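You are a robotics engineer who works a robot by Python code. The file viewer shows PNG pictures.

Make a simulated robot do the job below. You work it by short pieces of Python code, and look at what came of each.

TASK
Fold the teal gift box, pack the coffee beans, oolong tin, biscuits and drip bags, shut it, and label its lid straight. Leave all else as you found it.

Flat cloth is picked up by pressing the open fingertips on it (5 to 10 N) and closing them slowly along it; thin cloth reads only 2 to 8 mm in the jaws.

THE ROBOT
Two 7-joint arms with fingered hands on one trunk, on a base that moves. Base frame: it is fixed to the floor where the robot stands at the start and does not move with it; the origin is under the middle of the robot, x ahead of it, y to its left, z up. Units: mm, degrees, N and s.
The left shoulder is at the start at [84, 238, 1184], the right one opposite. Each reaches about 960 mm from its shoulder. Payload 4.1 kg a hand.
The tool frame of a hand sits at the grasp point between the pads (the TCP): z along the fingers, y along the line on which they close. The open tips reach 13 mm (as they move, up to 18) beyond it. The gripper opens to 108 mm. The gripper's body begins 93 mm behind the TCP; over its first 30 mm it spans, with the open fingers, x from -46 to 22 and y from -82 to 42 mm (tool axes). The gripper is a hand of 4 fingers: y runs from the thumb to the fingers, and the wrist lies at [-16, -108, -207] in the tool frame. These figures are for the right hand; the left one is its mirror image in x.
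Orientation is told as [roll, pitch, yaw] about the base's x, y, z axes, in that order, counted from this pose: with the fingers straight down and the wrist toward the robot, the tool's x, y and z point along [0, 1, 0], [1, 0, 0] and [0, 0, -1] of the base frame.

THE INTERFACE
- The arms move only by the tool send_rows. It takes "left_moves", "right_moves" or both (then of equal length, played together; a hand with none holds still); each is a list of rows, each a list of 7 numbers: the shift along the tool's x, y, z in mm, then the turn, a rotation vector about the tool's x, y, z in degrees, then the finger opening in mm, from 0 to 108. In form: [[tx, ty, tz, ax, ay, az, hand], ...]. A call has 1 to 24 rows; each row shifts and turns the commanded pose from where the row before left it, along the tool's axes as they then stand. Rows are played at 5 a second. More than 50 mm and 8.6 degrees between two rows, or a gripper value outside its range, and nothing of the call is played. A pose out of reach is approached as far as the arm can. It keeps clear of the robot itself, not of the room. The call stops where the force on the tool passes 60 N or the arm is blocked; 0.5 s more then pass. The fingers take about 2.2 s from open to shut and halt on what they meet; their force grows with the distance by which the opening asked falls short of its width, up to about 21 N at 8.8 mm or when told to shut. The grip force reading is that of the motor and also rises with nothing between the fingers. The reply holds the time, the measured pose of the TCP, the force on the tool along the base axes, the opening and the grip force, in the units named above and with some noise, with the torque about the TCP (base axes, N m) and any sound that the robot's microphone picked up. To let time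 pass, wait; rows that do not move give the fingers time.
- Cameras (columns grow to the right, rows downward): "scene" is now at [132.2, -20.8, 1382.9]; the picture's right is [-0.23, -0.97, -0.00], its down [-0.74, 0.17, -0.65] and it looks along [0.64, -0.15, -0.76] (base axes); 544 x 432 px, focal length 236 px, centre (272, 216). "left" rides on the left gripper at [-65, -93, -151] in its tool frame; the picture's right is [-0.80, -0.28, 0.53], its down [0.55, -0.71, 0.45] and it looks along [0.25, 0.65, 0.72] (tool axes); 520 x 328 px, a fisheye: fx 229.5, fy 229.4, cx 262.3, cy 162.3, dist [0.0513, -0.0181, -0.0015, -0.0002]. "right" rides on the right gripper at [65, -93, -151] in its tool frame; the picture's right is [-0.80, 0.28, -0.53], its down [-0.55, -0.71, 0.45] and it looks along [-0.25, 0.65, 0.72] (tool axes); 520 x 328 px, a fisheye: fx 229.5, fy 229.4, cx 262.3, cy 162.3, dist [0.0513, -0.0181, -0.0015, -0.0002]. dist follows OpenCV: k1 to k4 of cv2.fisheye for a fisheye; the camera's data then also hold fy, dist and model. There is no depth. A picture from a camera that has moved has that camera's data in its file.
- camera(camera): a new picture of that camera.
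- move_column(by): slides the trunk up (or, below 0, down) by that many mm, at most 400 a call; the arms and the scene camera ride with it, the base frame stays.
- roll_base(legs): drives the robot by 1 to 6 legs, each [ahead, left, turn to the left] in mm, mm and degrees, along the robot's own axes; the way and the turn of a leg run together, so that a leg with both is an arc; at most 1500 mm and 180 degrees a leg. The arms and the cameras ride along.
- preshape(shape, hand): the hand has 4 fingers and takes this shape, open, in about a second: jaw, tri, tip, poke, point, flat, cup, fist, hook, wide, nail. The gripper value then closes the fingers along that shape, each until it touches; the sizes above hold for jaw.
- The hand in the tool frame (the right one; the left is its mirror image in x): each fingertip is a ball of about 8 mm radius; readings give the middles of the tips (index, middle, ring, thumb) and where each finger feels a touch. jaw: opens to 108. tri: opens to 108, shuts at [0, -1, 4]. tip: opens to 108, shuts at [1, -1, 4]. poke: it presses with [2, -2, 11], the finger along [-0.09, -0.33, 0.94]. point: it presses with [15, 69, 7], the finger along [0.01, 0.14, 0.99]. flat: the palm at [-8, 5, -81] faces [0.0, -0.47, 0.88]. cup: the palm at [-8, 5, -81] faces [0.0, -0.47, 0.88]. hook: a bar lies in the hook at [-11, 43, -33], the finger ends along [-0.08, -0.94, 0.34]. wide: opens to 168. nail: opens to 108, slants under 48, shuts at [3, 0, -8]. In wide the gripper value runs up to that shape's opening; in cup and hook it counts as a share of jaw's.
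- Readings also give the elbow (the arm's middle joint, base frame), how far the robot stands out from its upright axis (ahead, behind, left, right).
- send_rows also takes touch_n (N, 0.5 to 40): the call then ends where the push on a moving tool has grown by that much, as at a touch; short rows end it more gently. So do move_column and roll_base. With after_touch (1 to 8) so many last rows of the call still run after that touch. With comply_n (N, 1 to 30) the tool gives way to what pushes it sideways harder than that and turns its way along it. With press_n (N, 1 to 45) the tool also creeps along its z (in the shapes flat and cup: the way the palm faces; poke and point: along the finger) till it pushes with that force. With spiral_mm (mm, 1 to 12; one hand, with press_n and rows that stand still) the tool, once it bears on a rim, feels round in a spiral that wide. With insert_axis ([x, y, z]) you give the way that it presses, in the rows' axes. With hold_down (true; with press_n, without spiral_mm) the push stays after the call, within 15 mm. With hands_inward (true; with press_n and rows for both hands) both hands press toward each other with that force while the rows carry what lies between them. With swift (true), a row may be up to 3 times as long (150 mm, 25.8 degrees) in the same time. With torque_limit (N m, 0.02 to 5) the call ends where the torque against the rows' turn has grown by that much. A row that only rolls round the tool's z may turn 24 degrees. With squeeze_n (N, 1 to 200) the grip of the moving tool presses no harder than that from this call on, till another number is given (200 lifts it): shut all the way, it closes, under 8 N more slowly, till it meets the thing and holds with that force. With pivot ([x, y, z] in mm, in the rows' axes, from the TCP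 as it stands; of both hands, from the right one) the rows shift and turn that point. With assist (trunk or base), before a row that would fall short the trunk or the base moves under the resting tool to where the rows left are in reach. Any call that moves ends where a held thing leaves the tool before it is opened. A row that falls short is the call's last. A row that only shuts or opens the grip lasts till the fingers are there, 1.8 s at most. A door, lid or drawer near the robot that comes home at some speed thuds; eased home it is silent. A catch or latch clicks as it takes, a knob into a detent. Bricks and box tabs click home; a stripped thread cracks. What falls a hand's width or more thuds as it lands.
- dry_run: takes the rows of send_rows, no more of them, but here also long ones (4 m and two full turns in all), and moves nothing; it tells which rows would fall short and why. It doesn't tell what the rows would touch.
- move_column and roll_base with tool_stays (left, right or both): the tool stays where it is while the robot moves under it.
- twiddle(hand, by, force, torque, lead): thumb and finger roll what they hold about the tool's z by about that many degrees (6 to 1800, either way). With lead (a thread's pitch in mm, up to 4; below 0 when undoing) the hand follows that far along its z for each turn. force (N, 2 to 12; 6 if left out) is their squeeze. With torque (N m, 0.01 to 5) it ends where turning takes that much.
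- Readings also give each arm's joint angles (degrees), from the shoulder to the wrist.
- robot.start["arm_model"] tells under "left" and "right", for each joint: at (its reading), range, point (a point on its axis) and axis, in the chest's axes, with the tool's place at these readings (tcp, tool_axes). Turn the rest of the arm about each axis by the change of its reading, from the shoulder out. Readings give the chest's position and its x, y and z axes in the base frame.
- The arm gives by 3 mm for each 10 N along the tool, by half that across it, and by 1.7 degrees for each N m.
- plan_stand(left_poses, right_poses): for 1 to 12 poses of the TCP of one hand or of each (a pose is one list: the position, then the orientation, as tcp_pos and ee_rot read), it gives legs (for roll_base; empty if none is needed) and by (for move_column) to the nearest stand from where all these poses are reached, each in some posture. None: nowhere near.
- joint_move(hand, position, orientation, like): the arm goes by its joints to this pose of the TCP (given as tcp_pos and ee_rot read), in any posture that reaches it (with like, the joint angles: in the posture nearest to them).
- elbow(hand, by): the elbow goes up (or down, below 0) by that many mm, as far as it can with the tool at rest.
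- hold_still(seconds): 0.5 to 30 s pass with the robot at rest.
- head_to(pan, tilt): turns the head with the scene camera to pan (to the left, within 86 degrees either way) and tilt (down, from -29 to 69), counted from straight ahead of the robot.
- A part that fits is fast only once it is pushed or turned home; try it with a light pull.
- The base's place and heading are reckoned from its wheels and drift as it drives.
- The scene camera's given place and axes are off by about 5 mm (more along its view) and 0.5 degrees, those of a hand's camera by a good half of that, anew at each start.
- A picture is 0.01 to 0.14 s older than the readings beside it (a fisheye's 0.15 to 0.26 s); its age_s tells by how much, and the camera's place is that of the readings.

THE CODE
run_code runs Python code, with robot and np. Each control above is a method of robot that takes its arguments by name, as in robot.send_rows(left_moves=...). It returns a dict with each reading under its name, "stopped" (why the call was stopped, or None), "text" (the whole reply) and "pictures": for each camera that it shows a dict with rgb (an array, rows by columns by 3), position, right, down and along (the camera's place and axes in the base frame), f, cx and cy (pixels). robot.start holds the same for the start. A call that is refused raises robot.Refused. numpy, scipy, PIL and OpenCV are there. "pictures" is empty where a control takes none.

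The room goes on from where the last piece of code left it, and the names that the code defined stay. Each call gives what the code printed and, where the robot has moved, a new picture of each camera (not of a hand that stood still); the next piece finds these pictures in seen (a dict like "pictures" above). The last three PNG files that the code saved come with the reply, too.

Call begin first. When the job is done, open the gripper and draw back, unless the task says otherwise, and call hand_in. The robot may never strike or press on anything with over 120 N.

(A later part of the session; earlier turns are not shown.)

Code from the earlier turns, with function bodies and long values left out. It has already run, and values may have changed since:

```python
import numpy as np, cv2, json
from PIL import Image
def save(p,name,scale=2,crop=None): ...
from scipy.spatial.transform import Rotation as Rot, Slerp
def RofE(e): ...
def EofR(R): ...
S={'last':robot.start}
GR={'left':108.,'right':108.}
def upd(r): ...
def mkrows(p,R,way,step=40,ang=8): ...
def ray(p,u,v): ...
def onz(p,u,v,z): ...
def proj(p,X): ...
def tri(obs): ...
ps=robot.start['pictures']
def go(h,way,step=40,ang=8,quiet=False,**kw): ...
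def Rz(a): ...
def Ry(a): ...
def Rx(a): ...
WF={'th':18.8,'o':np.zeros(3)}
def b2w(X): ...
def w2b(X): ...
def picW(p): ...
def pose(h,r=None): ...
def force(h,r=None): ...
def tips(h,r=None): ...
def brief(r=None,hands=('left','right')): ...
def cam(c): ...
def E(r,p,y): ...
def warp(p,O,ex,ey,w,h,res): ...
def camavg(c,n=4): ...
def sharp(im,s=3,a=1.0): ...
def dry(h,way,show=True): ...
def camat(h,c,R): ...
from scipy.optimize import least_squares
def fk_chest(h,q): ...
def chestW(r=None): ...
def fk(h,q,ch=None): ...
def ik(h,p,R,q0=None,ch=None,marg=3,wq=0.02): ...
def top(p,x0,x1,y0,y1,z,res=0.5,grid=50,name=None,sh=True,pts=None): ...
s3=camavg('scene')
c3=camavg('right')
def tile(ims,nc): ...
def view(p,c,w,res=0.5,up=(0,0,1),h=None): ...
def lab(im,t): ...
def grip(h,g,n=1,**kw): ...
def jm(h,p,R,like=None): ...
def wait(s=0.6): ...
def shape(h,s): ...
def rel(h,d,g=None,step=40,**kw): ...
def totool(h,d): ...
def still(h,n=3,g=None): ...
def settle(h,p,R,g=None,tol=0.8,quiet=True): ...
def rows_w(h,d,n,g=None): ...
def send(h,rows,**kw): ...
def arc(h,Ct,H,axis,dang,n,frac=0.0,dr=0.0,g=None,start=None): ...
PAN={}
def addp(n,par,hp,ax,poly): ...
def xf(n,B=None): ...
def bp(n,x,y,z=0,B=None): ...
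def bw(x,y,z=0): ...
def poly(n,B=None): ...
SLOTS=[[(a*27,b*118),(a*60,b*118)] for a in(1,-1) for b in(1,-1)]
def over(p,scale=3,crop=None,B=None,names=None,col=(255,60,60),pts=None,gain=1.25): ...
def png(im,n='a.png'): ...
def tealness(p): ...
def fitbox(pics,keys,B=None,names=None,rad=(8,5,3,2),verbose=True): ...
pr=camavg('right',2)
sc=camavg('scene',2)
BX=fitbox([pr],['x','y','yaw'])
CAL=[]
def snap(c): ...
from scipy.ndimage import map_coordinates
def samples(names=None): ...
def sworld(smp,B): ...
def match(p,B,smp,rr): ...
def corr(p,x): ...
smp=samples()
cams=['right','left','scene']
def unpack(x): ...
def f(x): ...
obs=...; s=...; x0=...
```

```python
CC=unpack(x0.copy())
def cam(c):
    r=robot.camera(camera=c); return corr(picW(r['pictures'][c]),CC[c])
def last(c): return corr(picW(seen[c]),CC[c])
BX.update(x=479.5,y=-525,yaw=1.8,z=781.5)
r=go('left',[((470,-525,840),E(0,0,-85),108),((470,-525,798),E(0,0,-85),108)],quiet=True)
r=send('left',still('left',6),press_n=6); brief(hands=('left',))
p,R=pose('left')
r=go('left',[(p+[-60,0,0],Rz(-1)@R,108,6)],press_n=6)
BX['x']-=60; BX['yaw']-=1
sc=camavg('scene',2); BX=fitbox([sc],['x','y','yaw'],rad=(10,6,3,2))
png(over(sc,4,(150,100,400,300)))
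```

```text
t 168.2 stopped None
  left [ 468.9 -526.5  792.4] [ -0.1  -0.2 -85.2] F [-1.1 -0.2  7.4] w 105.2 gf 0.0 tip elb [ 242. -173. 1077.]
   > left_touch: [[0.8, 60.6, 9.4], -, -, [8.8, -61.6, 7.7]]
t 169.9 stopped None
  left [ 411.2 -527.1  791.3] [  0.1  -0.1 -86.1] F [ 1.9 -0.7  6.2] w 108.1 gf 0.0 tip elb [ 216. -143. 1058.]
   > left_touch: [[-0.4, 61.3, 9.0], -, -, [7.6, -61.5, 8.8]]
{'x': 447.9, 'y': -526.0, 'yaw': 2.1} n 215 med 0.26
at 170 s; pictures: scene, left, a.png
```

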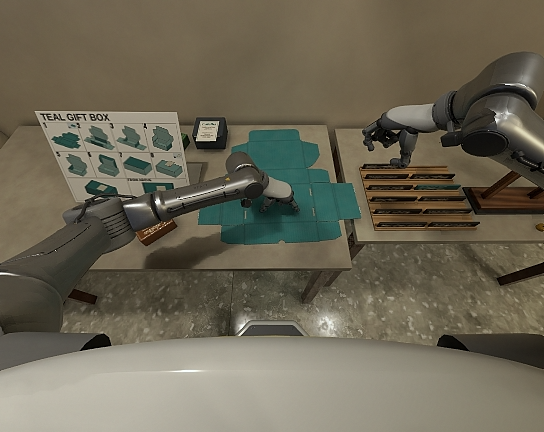

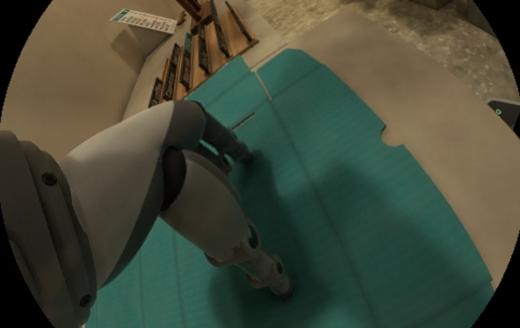

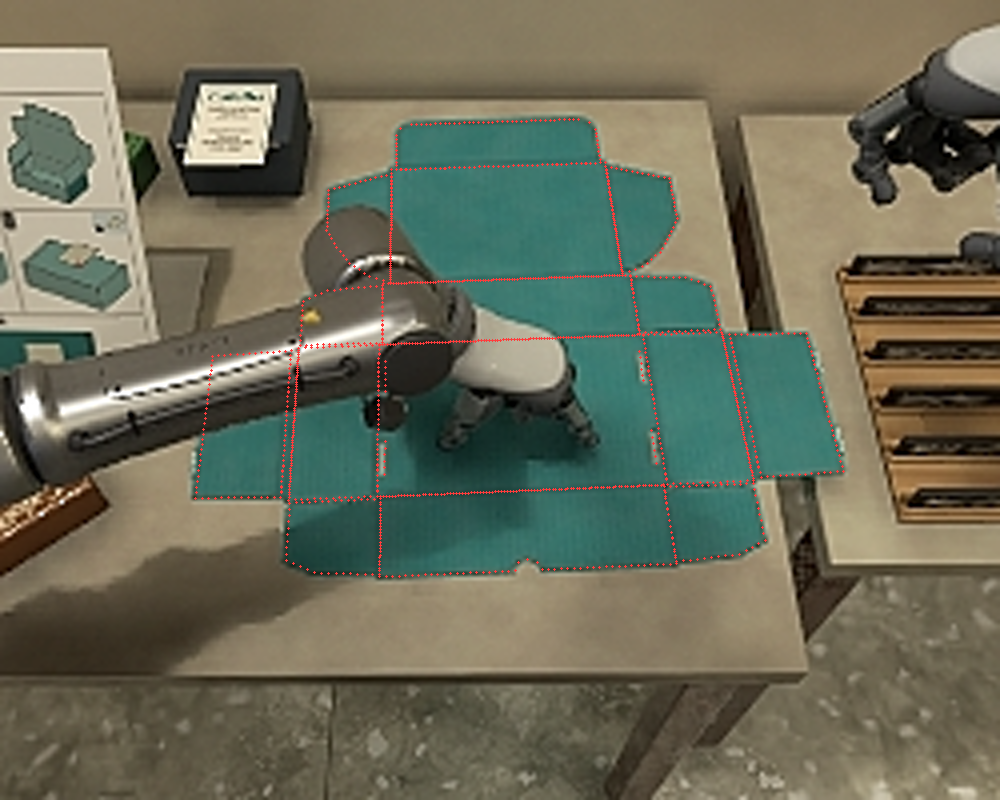

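```python
def at(h,Ct,X,R): return np.array(X,float)-R@np.array(Ct,float)
r=rel('left',[0,0,70],quiet=True)
shape('left','flat'); wait(0.8); print(S['last']['left_fingertips'])
MID=np.array(S['last']['left_fingertips'][1])
Rf=E(0,0,-60)@Rx(-5)
print(EofR(Rf))
X=bw(10,0,0)
r=go('left',[(at('left',MID,X+[0,0,60],Rf),Rf,108),(at('left',MID,X+[0,0,14],Rf),Rf,108)])
r=send('left',still('left',8),press_n=6); brief(hands=('left',)); print(tips('left'))
r=send('left',rows_w('left',[-60,0,0],6),press_n=6); brief(hands=('left',))
BX['x']-=55
sc=camavg('scene',2); BX=fitbox([sc],['x','y','yaw'],rad=(10,6,3,2))
```

```text
[[-12.2, 104.2, -26.5], [12.3, 114.2, -21.3], [34.7, 106.0, -26.0], [-13.9, 53.1, -31.2]]
[ -0.  -5. -60.]
t 174.3 stopped None
  left [ 391.5 -436.2  764.5] [ -0.   -5.2 -60.2] F [-0.3  0.5 -0.4] w 103.9 gf 0.0 flat elb [ 104.  -73. 1011.]
t 176.4 stopped None
  left [ 391.1 -434.1  755.4] [  0.1  -6.1 -60.3] F [-0.6 -0.8  6.6] w 103.9 gf 0.0 flat elb [ 100.  -70. 1005.]
   > left_touch: [-, [12.3, 115.7, -16.6], -, [-19.3, 57.3, -22.3]]
[[ 430.38 -527.71  792.8 ]
 [ 457.37 -526.17  789.3 ]
 [ 472.02 -506.07  792.58]
 [ 403.32 -487.17  793.23]]
t 178.1 stopped None
  left [ 331.4 -434.1  758. ] [  0.   -5.7 -60. ] F [ 1.3 -1.2  5. ] w 103.9 gf 0.1 flat elb [ 57. -55. 993.]
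   > left_touch: [-, [11.4, 113.6, -13.5], -, [-19.4, 53.8, -19.3]]
{'x': 436.7, 'y': -525.4, 'yaw': 2.4} n 235 med 0.26
at 178 s; pictures: scene, left
```

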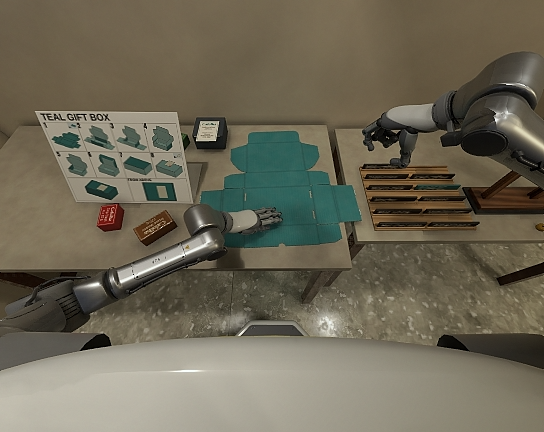

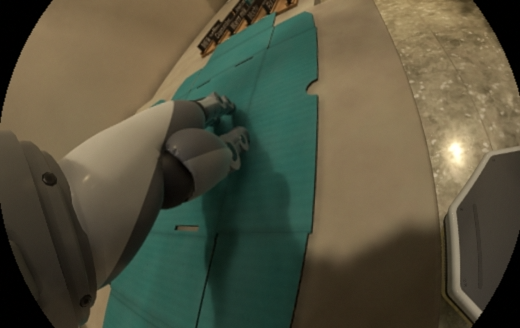

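```python
r=rel('left',[0,0,90],quiet=True)
r=go('right',[((400,-680,1000),E(0,0,20),45)],quiet=True)
r=upd(robot.head_to(pan=-30,tilt=45)); sA=camavg('scene',2)
sB=corr(s3,CC['scene']); sC=corr(picW(ps['scene']),CC['scene'])
save(sA,'a.png',3)
cR=CAL[4][1]
r=upd(robot.head_to(pan=0,tilt=60))
save(sC,'b.png',4,(300,30,544,230))
```

```text
at 184 s; pictures: scene, right, left, a.png, b.png
```

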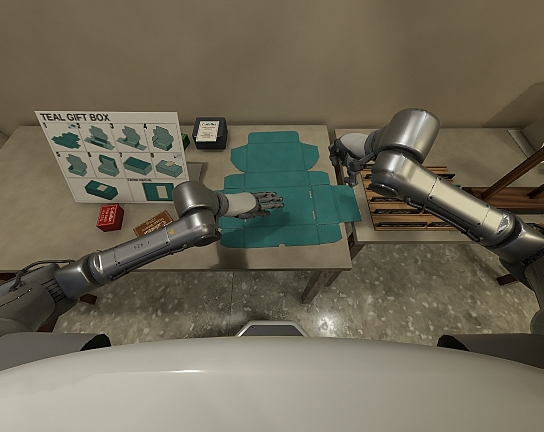

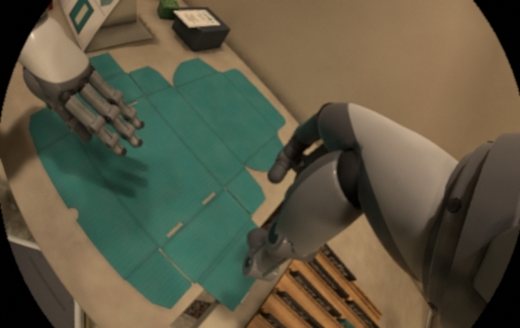

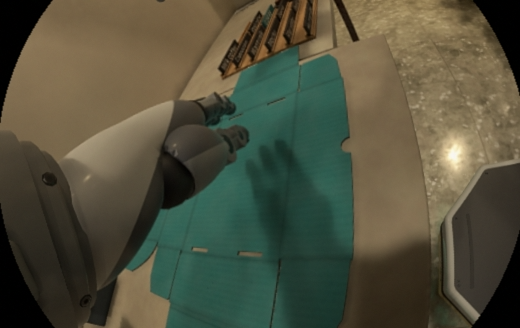

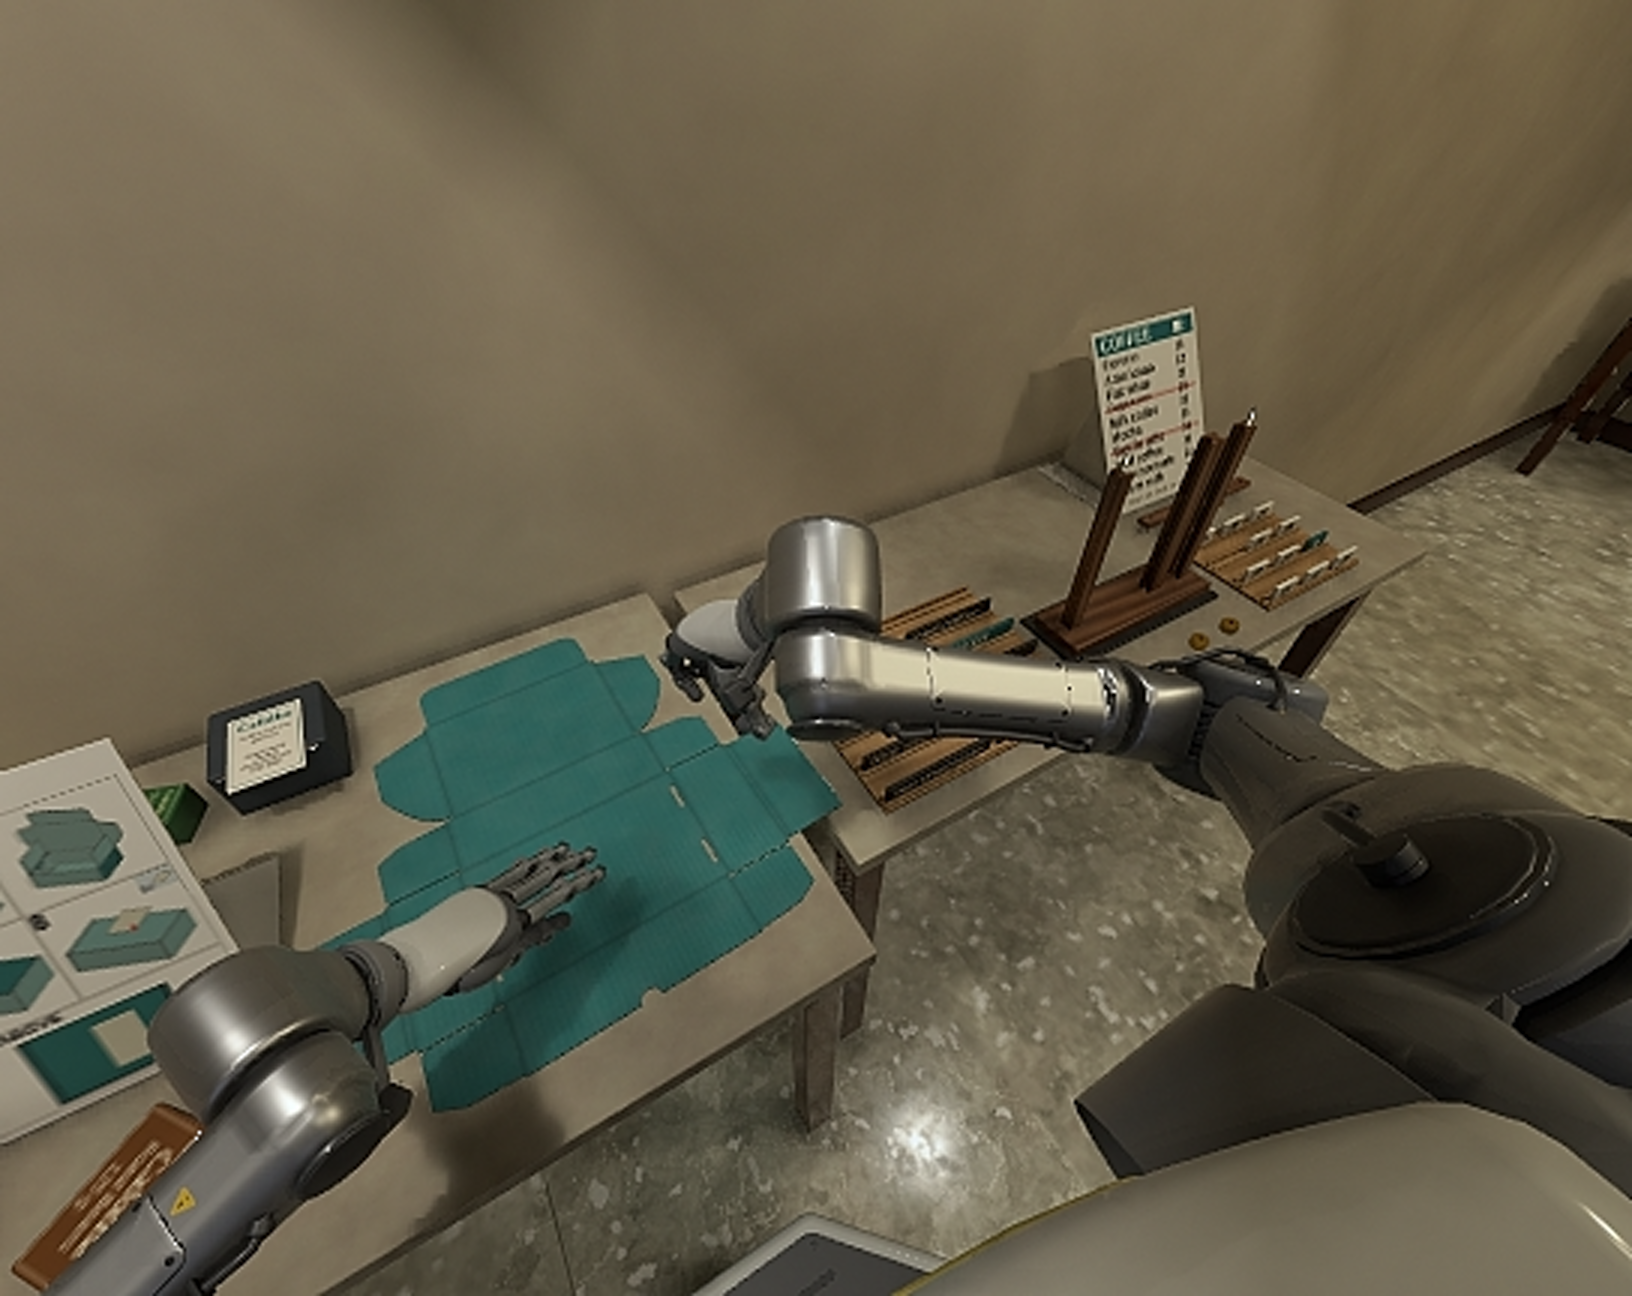

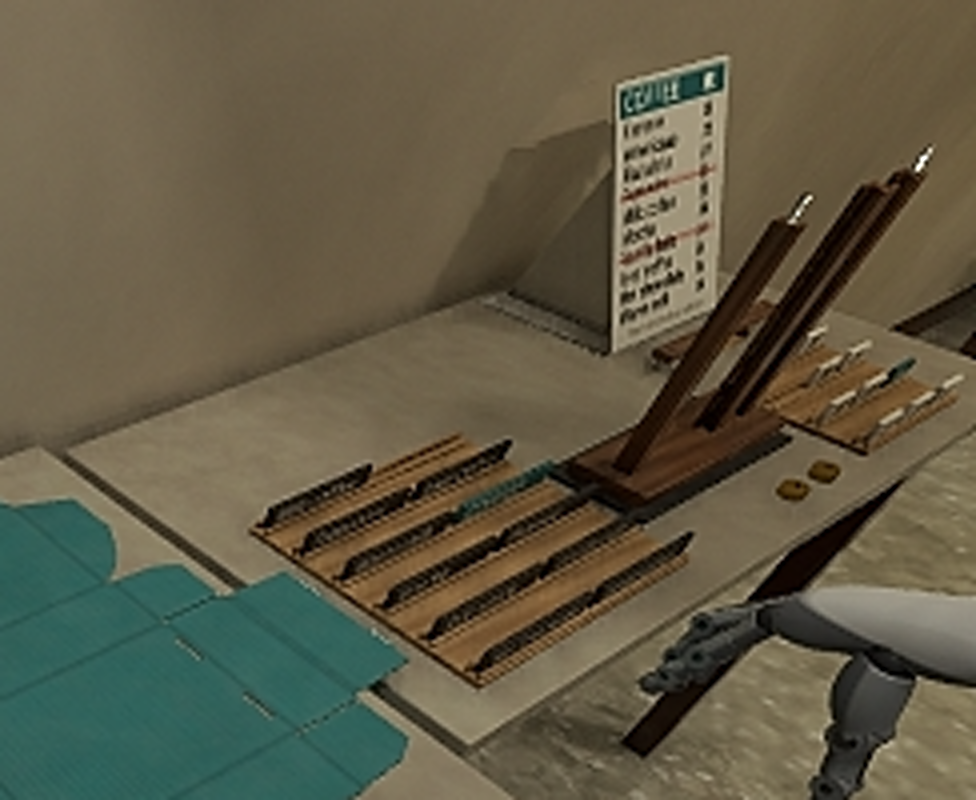

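```python
def A_(u,v): return (sA,(u+.5)/3-.5,(v+.5)/3-.5)
def C_(u,v): return (sC,300+(u+.5)/4-.5,30+(v+.5)/4-.5)
for n,a,c in [('easel top L',(1128,458),(808,195)),('easel top R',(1253,410),(928,148)),('easel foot',(1072,620),(625,470)),('nb corner',(860,866),(471,745)),('tray corner',(886,812),(478,686)),('tbl far corner',(650,593),(38,448)),('nb far',(675,594),(66,452))]:
    print(n,*tri([A_(*a),C_(*c)]))
sc=camavg('scene',3)
_=top(sc,150,900,-900,50,780,0.7,50,'a.png')
```

```text
easel top L [  481.04 -1294.08  1055.74] [8.7, 8.7]
easel top R [  488.73 -1559.4   1051.04] [8.8, 8.8]
easel foot [  484.53 -1305.59   763.04] [5.4, 5.4]
nb corner [ 309.59 -792.05  752.95] [6.3, 6.3]
tray corner [ 352.27 -858.47  755.36] [6.0, 6.0]
tbl far corner [ 895.47 -761.42  751.64] [5.1, 5.1]
nb far [ 887.15 -800.56  738.24] [4.8, 4.8]
at 184 s; pictures: a.png
```

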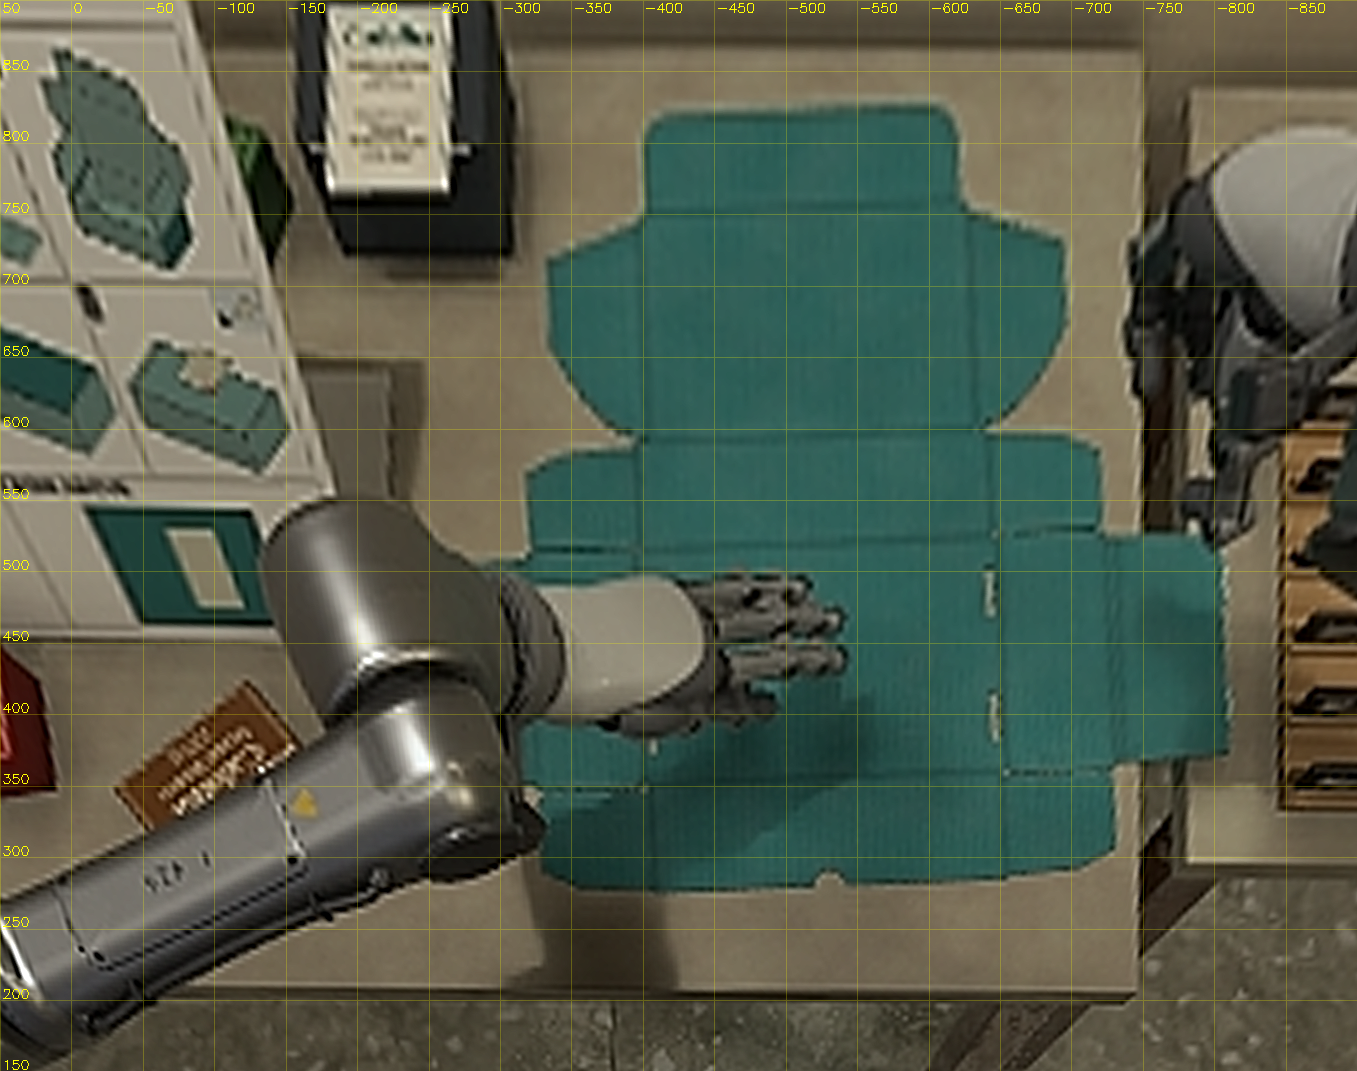

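```python
def go2(wl,wr,step=40,ang=8,quiet=False,**kw):
    (pl,Rl),(pr,Rr)=pose('left'),pose('right'); L=[];Rr_=[]
    for a,b in zip(wl,wr):
        n=max(len(mkrows(pl,Rl,[a],step,ang)),len(mkrows(pr,Rr,[b],step,ang)))
        L+=mkrows(pl,Rl,[(*a[:3],n)]); Rr_+=mkrows(pr,Rr,[(*b[:3],n)])
        pl,Rl=np.array(a[0],float),a[1]; pr,Rr=np.array(b[0],float),b[1]
    for i in range(0,len(L),24):
        r=upd(robot.send_rows(left_moves=L[i:i+24],right_moves=Rr_[i:i+24],**kw))
        if r['stopped']: break
    GR['left']=wl[-1][2]; GR['right']=wr[-1][2]
    if not quiet: brief(r)
    return r
def send2(L,R,**kw): return upd(robot.send_rows(left_moves=L,right_moves=R,**kw))
r=rel('left',[0,0,60],quiet=True)
shape('left','poke'); shape('right','poke'); wait(1.0)
PK={h:np.array(S['last'][h+'_fingertips'][0]) for h in('left','right')}; print(PK)
BX=fitbox([camavg('right',2),camavg('scene',2)],['x','y','yaw'])
Rl,Rr=E(0,0,-10),E(0,0,10)
XL,XR=bw(165,166),bw(165,-166); XL[2]=XR[2]=797
r=go2([(at('left',PK['left'],XL+[-60,0,80],Rl),Rl,108),(at('left',PK['left'],XL+[0,0,40],Rl),Rl,108),(at('left',PK['left'],XL,Rl),Rl,108)],
      [(at('right',PK['right'],XR+[-60,0,80],Rr),Rr,108),(at('right',PK['right'],XR+[0,0,40],Rr),Rr,108),(at('right',PK['right'],XR,Rr),Rr,108)])
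wait(0.5); print(XL,tips('left')[0],XR,tips('right')[0])
```

```text
{'left': array([-2.8, -0.8,  3.1]), 'right': array([ 2.3, -0.6,  3.7])}
{'x': 437.0, 'y': -525.1, 'yaw': 2.3} n 455 med 0.25
t 190.5 stopped None
  left [ 592.7 -348.9  800.4] [-0.2  0.2 -9.9] F [ 0.2  0.  -0.4] w 0.0 gf 0.2 poke elb [ 183. -159. 1021.]
  right [ 609.4 -681.9  797.8] [ 0.2 -0.1 10. ] F [-0.4  0.   0.4] w 0.1 gf 0.0 poke elb [ 192. -849. 1045.]
[ 595.24 -352.6   797.  ] [ 591.46 -351.67  797.01] [ 608.56 -684.33  797.  ] [ 608.68 -679.46  794.11]
at 191 s; pictures: scene, right, left
```

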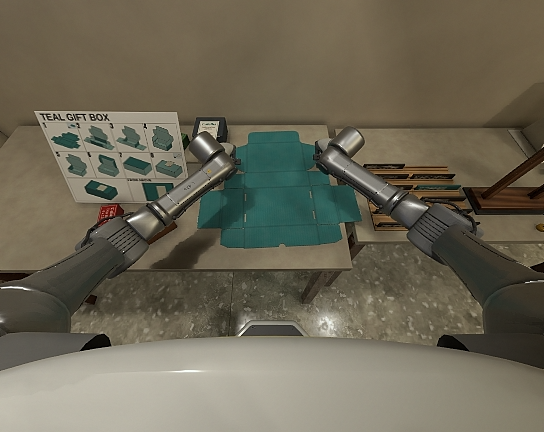

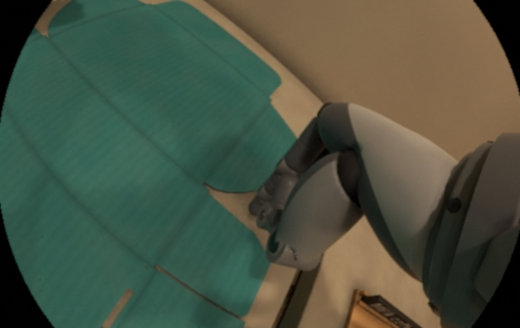

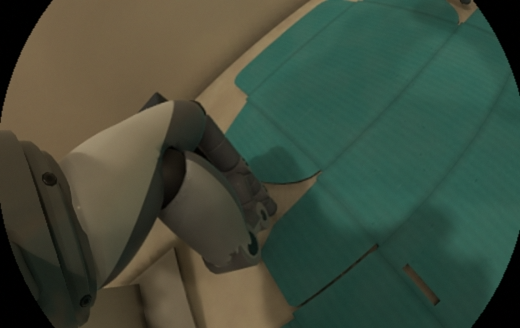

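```python
for h,X,R in(('left',XL,Rl),('right',XR,Rr)):
    X=X.copy(); X[2]=791
    settle(h,at(h,PK[h],X,R),R)
    r=send(h,still(h,8),press_n=2.5); brief(hands=(h,)); print(tips(h)[0])
r=send2(rows_w('left',[-58,2,0],8),rows_w('right',[-66,2,0],8)); brief()
BX['x']-=55; BX['yaw']=1
BX=fitbox([camavg('right',2),camavg('left',2),camavg('scene',2)],['x','y','yaw'],rad=(10,6,3,2))
```

```text
t 196.1 stopped None
  left [ 597.7 -350.9  791.1] [ 0.5 -0.2 -9.9] F [-0.5  1.   2.6] w 0.0 gf 0.1 poke elb [ 183. -167. 1020.]
   > left_touch: [[-5.7, 2.9, 12.2], -, -, -]
[ 596.44 -353.53  787.97]
t 200.6 stopped None
  right [ 608.1 -687.7  791.6] [-0.4 -0.1 10. ] F [-0.6  0.7  2.8] w 0.1 gf 0.1 poke elb [ 190. -853. 1042.]
   > left_touch: [[-5.6, -0.1, 11.6], -, -, -]
   > right_touch: [[5.1, 3.3, 12.3], -, -, -]
[ 607.15 -685.53  787.88]
t 202.7 stopped None
  left [ 537.8 -348.8  791.5] [ 0.5 -0.2 -9.9] F [ 0.7 -0.5  3.5] w 0.0 gf 0.0 poke elb [ 139. -139.  994.]
  right [ 544.  -685.2  790.8] [-0.4  0.  10. ] F [-0.6  0.1  2.9] w 0.1 gf 0.1 poke elb [ 137. -881. 1017.]
   > left_touch: [[-4.2, 0.5, 10.4], -, -, -]
   > right_touch: [[4.8, -1.1, 10.4], -, -, -]
{'x': 384.8, 'y': -519.4, 'yaw': 0.8} n 372 med 0.49
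at 203 s; pictures: scene, right, left
```

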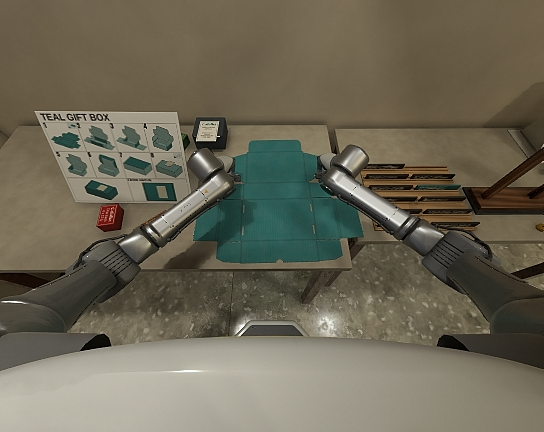

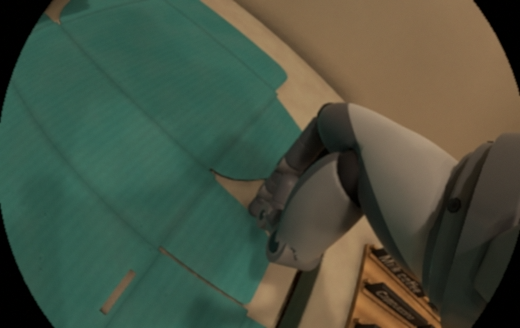

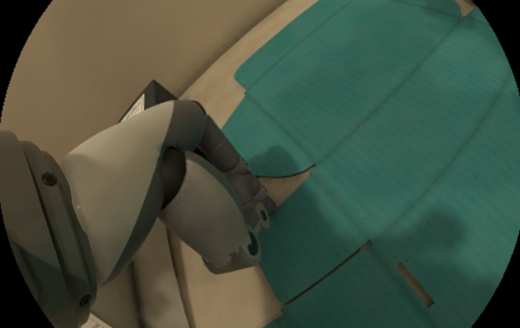

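```python
r=send2(rows_w('left',[-126,-3,0],14),rows_w('right',[-133,-3,0],14)); brief()
r=send2(rows_w('left',[3,0,5],1)+rows_w('left',[0,0,110],3),rows_w('right',[3,0,5],1)+rows_w('right',[0,0,110],3))
r=upd(robot.roll_base(legs=[[-130,0,0]])); brief()
BX['x']-=130; BX['yaw']=-0.5; BX['y']=-523
wait(0.5)
sc=camavg('scene',2)
BX=fitbox([sc],['x','y','yaw'],rad=(10,6,3,2))
BX=fitbox([camavg('right',2),camavg('left',2),sc],['x','y','yaw'],rad=(4,3,2))
_=top(sc,50,700,-900,-100,781,0.7,50,'a.png')
```

```text
t 206.0 stopped None
  left [ 415.5 -351.7  794.6] [ 0.4 -0.5 -9.9] F [2.8 0.3 5.9] w 0.0 gf 0.1 poke elb [  47. -106.  964.]
  right [ 408.5 -689.5  792.3] [-0.3  0.1 10. ] F [1.  0.5 3. ] w 0.1 gf 0.1 poke elb [  35. -929.  991.]
   > left_touch: [[-4.3, 5.0, 11.1], -, -, -]
   > right_touch: [[3.5, -1.1, 8.7], -, -, -]
t 209.2 stopped None
  left [ 286.9 -347.8  904.6] [ 0.5 -0.1 -9.7] F [-0.6  0.5 -0.7] w 0.0 gf 0.1 poke elb [-39. -94. 986.]
  right [ 286.2 -686.5  905.4] [-0.5  0.2 10.1] F [0.4 0.7 0.3] w 0.1 gf 0.0 poke elb [ -50. -948. 1022.]
{'x': 262.0, 'y': -515.3, 'yaw': -2.7} n 228 med 0.49
{'x': 264.2, 'y': -514.0, 'yaw': -2.8} n 599 med 0.48
at 210 s; pictures: scene, right, left, a.png
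```

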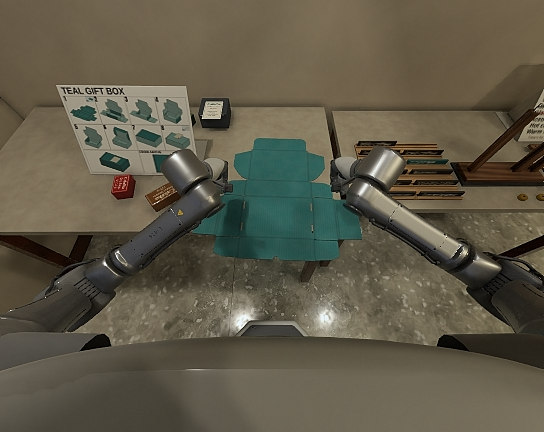

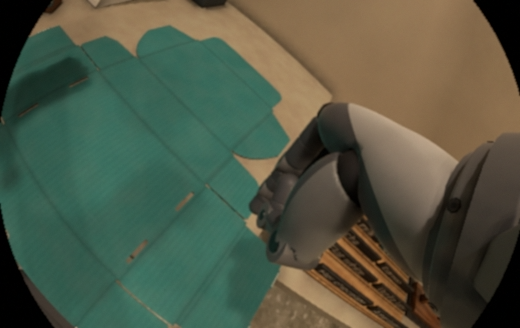

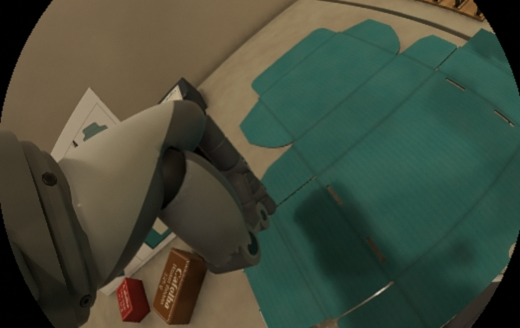

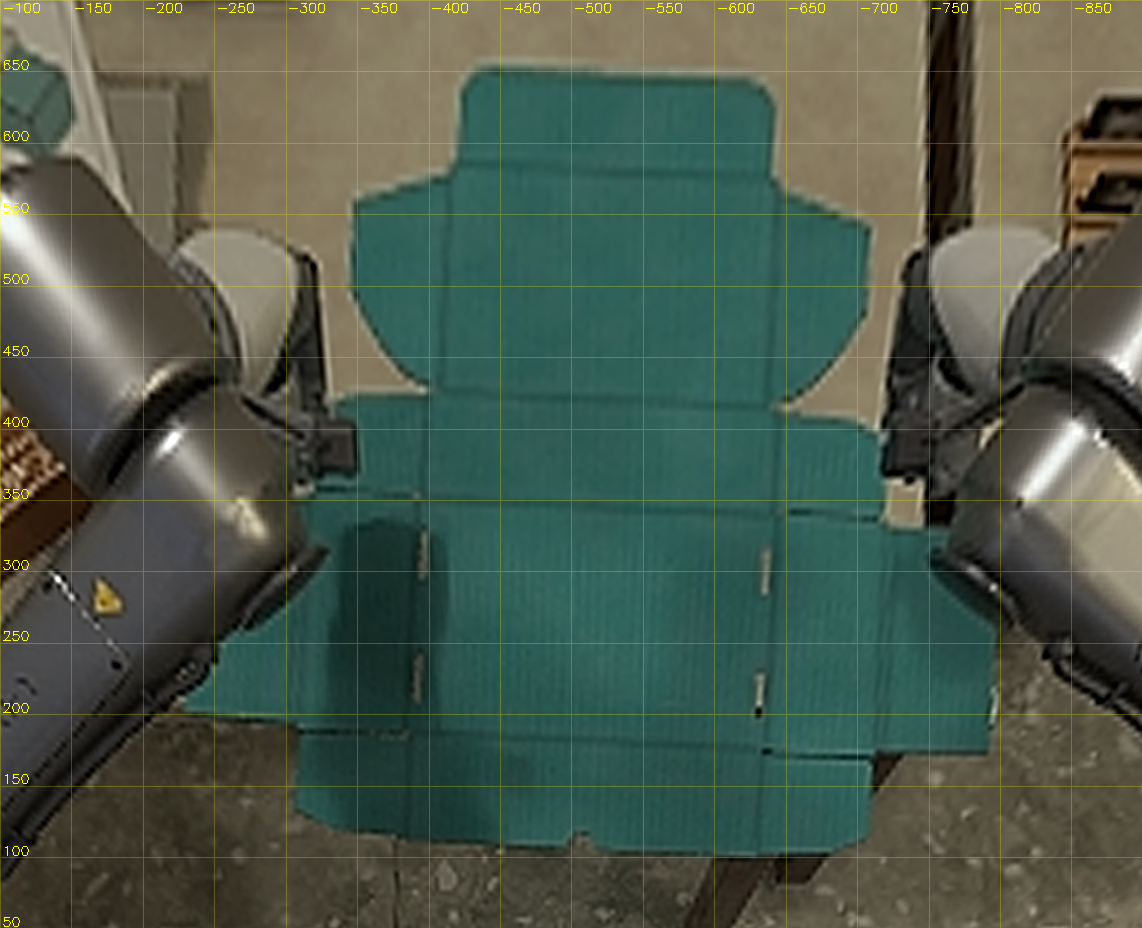

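```python
def Bw(**k): return {**BX,**k}
def hold(h,X,R,n=15,g=108,z0=800):
    X=np.array(X,float)
    go(h,[((X[0],X[1],max(pose(h)[0][2],850)),R,g),((X[0],X[1],815),R,g)],quiet=True)
    settle(h,(X[0],X[1],z0),R,g)
    r=send(h,still(h,7),press_n=n,hold_down=True); brief(hands=(h,)); return r
shape('left','tip'); shape('right','nail'); grip('right',46); wait(0.5)
TH={'right':np.array(S['last']['right_fingertips'][3])}; print(TH)
Rt=E(0,-28,-3)
X=bp('F',-141,-70,-13)
r=go('right',[((200,-640,900),E(0,-10,0),46),(at('right',TH['right'],X+[-45,0,50],Rt),Rt,46)])
hold('left',bw(5,52),E(0,0,-92))
r=go('right',[(at('right',TH['right'],X+[-35,0,0],Rt),Rt,46)]); settle('right',at('right',TH['right'],X+[-35,0,0],Rt),Rt)
print(tips('right')[[0,3]],X)
pr=camavg('right',2); pl=camavg('left',2)
B=fitbox([pr,pl],['x','y','yaw','F'],names=['F','eFL','eFR','oL','iL'],rad=(4,3,2))
T=tips('right')[3]
png(tile([view(pl,T,160,0.3),view(pr,T,160,0.3)],2))
```

```text
{'right': array([ -1.9, -30.8,  -9.6])}
t 215.8 stopped None
  right [ 108.3 -574.7  824.9] [ -0.1 -27.9  -2.9] F [ 0.1  0.3 -0.1] w 46.2 gf 0.0 nail elb [-256. -865.  945.]
t 222.8 stopped None
  left [ 272.1 -461.6  790.8] [  0.3  -0.2 -92. ] F [-1.   1.5 13.5] w 108.0 gf 0.1 tip elb [  57. -108. 1045.]
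   > left_touch: [[-0.5, 61.3, 7.5], -, -, [7.3, -61.4, 7.8]]
t 223.7 stopped None
  right [ 115.9 -578.6  773.9] [ -0.2 -28.   -2.8] F [-0.2 -1.   0.7] w 46.2 gf 0.1 nail elb [-247. -866.  944.]
   > left_touch: [[-1.4, 62.1, 8.7], -, -, [6.9, -62.4, 7.9]]
[[ 141.45 -579.17  795.73]
 [  85.79 -576.56  767.83]] [ 119.96 -577.04  768.5 ]
{'x': 263.0, 'y': -514.9, 'yaw': -2.9, 'F': -0.1} n 137 med 0.37
at 226 s; pictures: scene, right, left, a.png
```

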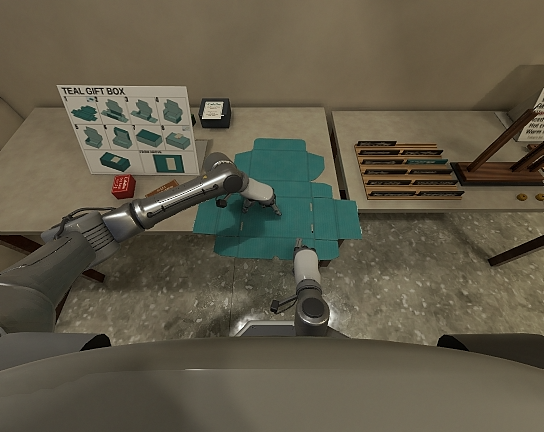

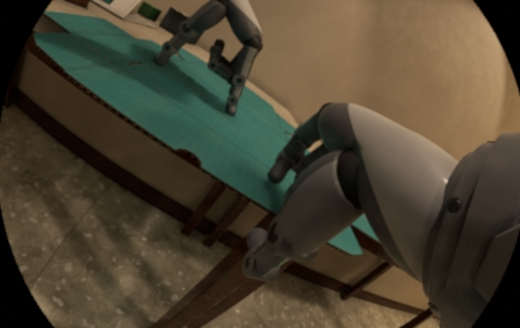

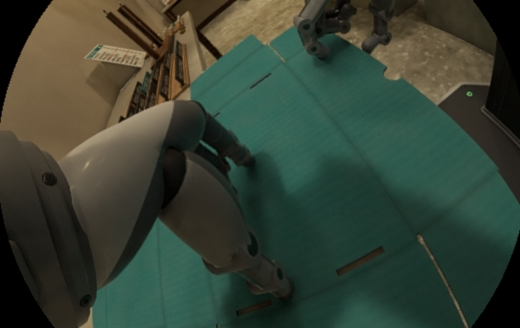

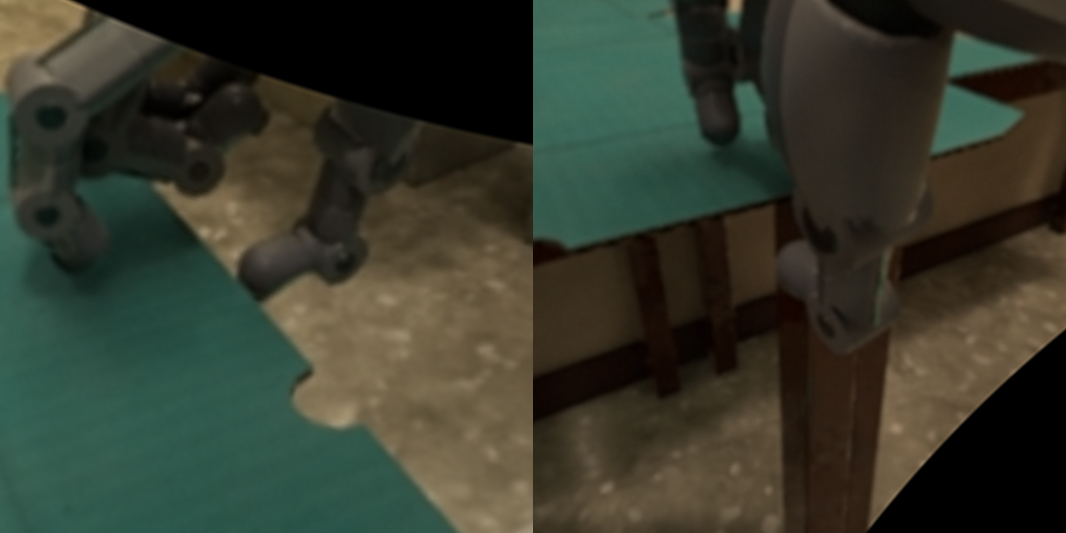

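```python
BX.update(x=263.5,y=-514.6,yaw=-2.9)
def mf(h,r=None):
    r=r or S['last']; v=r.get(h+'_mean force',r[h+'_contact_force']); return (Rz(-WF['th'])@np.array(v)).round(1)
def touch(h,r=None):
    r=r or S['last']
    for ln in r['text'].split('\n'):
        if ln.startswith(h+'_touch'): return ln
    return None
def noise(r=None):
    r=r or S['last']
    for ln in r['text'].split('\n'):
        if any(s in ln.lower() for s in('sound','click','thud','hear','crack','out of reach','microph')): print('   >>',ln)
def path(h,way,nst=3,**kw):
    p,R=pose(h); rows=mkrows(p,R,way,step=kw.pop('step',10),ang=kw.pop('ang',5)); GR[h]=way[-1][2]; rows+=still(h,nst)
    for i in range(0,len(rows),24):
        r=send(h,rows[i:i+24],**kw); noise(r)
        if r['stopped']: print('STOP',r['stopped']); break
    return r
def pF(a):
    R=E(0,-28*max(0,1-a/90),-3); return (at('right',TH['right'],bp('F',-140,-70,-9.5,Bw(F=a)),R),R,46)
r=path('right',[(pF(0)[0]+[0,0,-4],Rt,46)])
a0=0
for a in (15,30,50,70,90):
    r=path('right',[pF(x) for x in np.arange(a0+5,a+1,5)],nst=4); a0=a
    print(a,mf('right'),touch('right'),tips('right')[3].round(1),mf('left'))
pl=camavg('left',2); pr=camavg('right',2)
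B=fitbox([pr,pl],['x','y','yaw','F'],B=Bw(F=88),rad=(8,4,3,2))
r=path('right',[pF(x) for x in np.arange(85,29,-5)],nst=4); print(mf('right'),touch('right'))
pl2=camavg('left',2); pr2=camavg('right',2)
png(tile([over(pl,1.5,B=B),over(pr,1.5,B=B),over(pl2,1.5,B={**B,'F':60}),over(pr2,1.5,B={**B,'F':60})],2))
```

```text
15 [ 0.6 -0.  -3.3] right_touch: [-, -, -, [-1.9, -29.9, -15.1]] [ 118.7 -578.1  784.5] [-0.2  2.1 15.6]
30 [ 0.4 -0.7 -6.3] right_touch: [-, -, -, [-2.0, -27.4, -14.1]] [ 121.  -578.7  801.6] [-0.4  2.5 16.7]
50 [-2.6 -2.8 -5.2] right_touch: [-, -, -, [-2.4, -25.5, -11.9]] [ 133.4 -576.8  818.1] [-0.3  1.8 14.6]
70 [-3.  -1.6 -4.4] right_touch: [-, -, -, [-0.9, -24.9, -10.9]] [ 152.3 -578.3  835.6] [ 1.5  0.4 13.7]
90 [-4.1  0.6 -1.6] right_touch: [-, -, -, [-1.0, -24.2, -9.3]] [ 171.9 -579.8  840.8] [ 3.4 -0.9 14.1]
{'x': 267.3, 'y': -515.2, 'yaw': -1.7, 'F': 86.5} n 279 med 0.26
[ 0.2 -0.4  0.5] right_touch: [-, -, [-28.8, -10.6, -38.5], -]
at 242 s; pictures: scene, right, a.png
```

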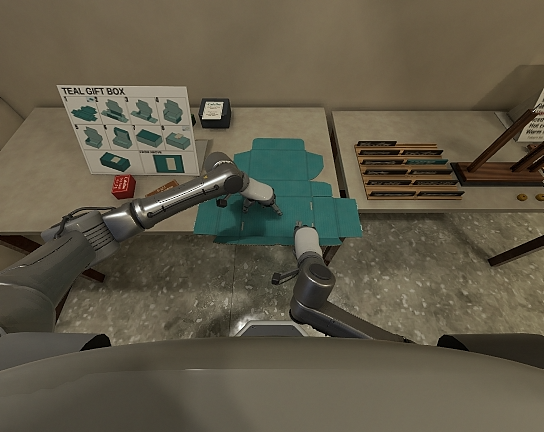

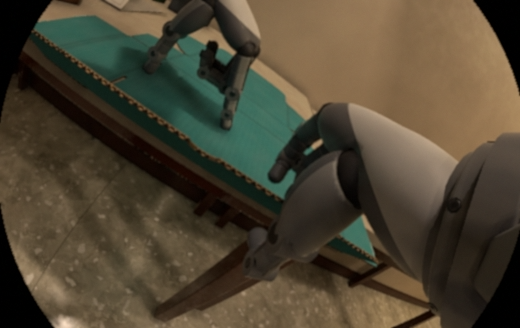

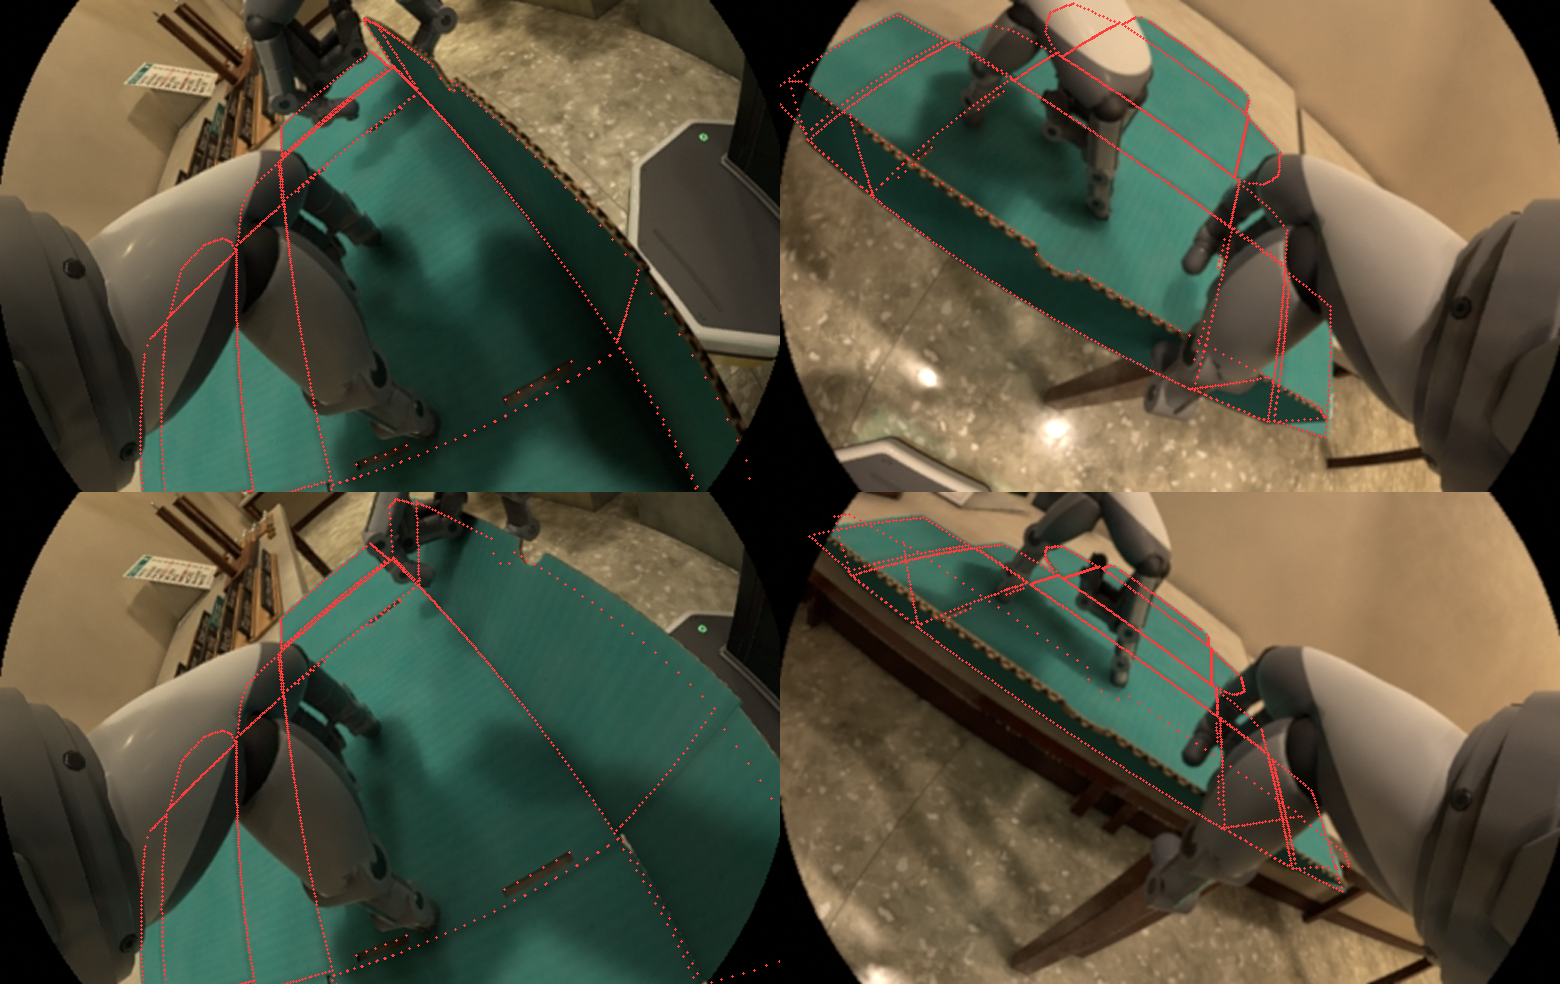

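```python
def scan(pics,key,vals,B=None,names=None):
    """score angles by teal-mask agreement"""
    B=B or BX; out=[]
    Ms=[(tealness(p)>0.07) for p in pics]
    for v in vals:
        B2={**B,**({key:v} if isinstance(key,str) else {k:v for k in key})}; s=0
        for p,M in zip(pics,Ms):
            m=np.zeros(M.shape,np.uint8)
            for n in PAN:
                P=poly(n,B2); Pd=np.concatenate([np.linspace(P[i],P[(i+1)%len(P)],8) for i in range(len(P))])
                cv2.fillPoly(m,[np.round(np.clip(proj(p,Pd),-2000,2000)*8).astype(np.int32)],1,shift=3)
            s+=np.sum((m>0)!=M)
        out.append(s)
    return float(vals[int(np.argmin(out))])
BX.update({k:B[k] for k in('x','y','yaw')})
BX['F']=scan([pl2,pr2],'F',np.arange(20,90,2)); print(BX['F'])
BX=fitbox([pl2,pr2],['x','y','yaw','F'],rad=(4,3,2))
a0=30
for a in (60,90,110,130):
    r=path('right',[pF(x) for x in np.arange(a0+5,a+1,5)],nst=4); a0=a
    print(a,mf('right'),touch('right'),tips('right')[3].round(1),mf('left'))
pl=camavg('left',2); pr=camavg('right',2)
B=fitbox([pr,pl],['x','y','yaw','F'],B=Bw(F=128),rad=(8,4,3,2))
r=path('right',[pF(x) for x in np.arange(125,69,-5)],nst=4); print(mf('right'),touch('right'))
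pl2=camavg('left',2); pr2=camavg('right',2)
BX.update({k:B[k] for k in('x','y','yaw')}); BX['F']=scan([pl2,pr2],'F',np.arange(50,120,2))
BX=fitbox([pl2,pr2],['x','y','yaw','F'],rad=(4,3,2))
png(tile([over(pl,1.5,B=B),over(pr,1.5,B=B),over(pl2,1.5),over(pr2,1.5)],2))
```

```text
42.0
{'x': 266.6, 'y': -515.7, 'yaw': -1.4, 'F': 44.6} n 299 med 0.29
60 [-0.4  0.2 -0.9] right_touch: [-, -, -, [-2.4, -24.9, -12.0]] [ 143.9 -584.   827.3] [ 1.6 -2.5 14.4]
90 [-3.6 -1.2 -2.1] right_touch: [-, -, -, [-0.4, -24.7, -9.1]] [ 174.6 -580.9  838.3] [ 1.9 -2.4 14.8]
110 [-4.4  1.6 -0.8] right_touch: [-, -, -, [-2.9, -25.0, -6.0]] [ 193.4 -585.3  839.2] [ 1.9 -2.  15.1]
130 [-5.5 -0.6  1.7] right_touch: [-, -, -, [-7.7, -27.1, 0.4]] [ 214.6 -585.1  832.3] [ 2.2 -1.8 14.9]
{'x': 265.1, 'y': -516.9, 'yaw': -1.3, 'F': 133.6} n 283 med 0.59
[0.1 0.1 0.9] right_touch: [-, [-10.6, -3.7, -29.9], -, -]
{'x': 267.3, 'y': -514.7, 'yaw': -1.1, 'F': 87.2} n 257 med 0.25
at 257 s; pictures: scene, right, left, a.png
```

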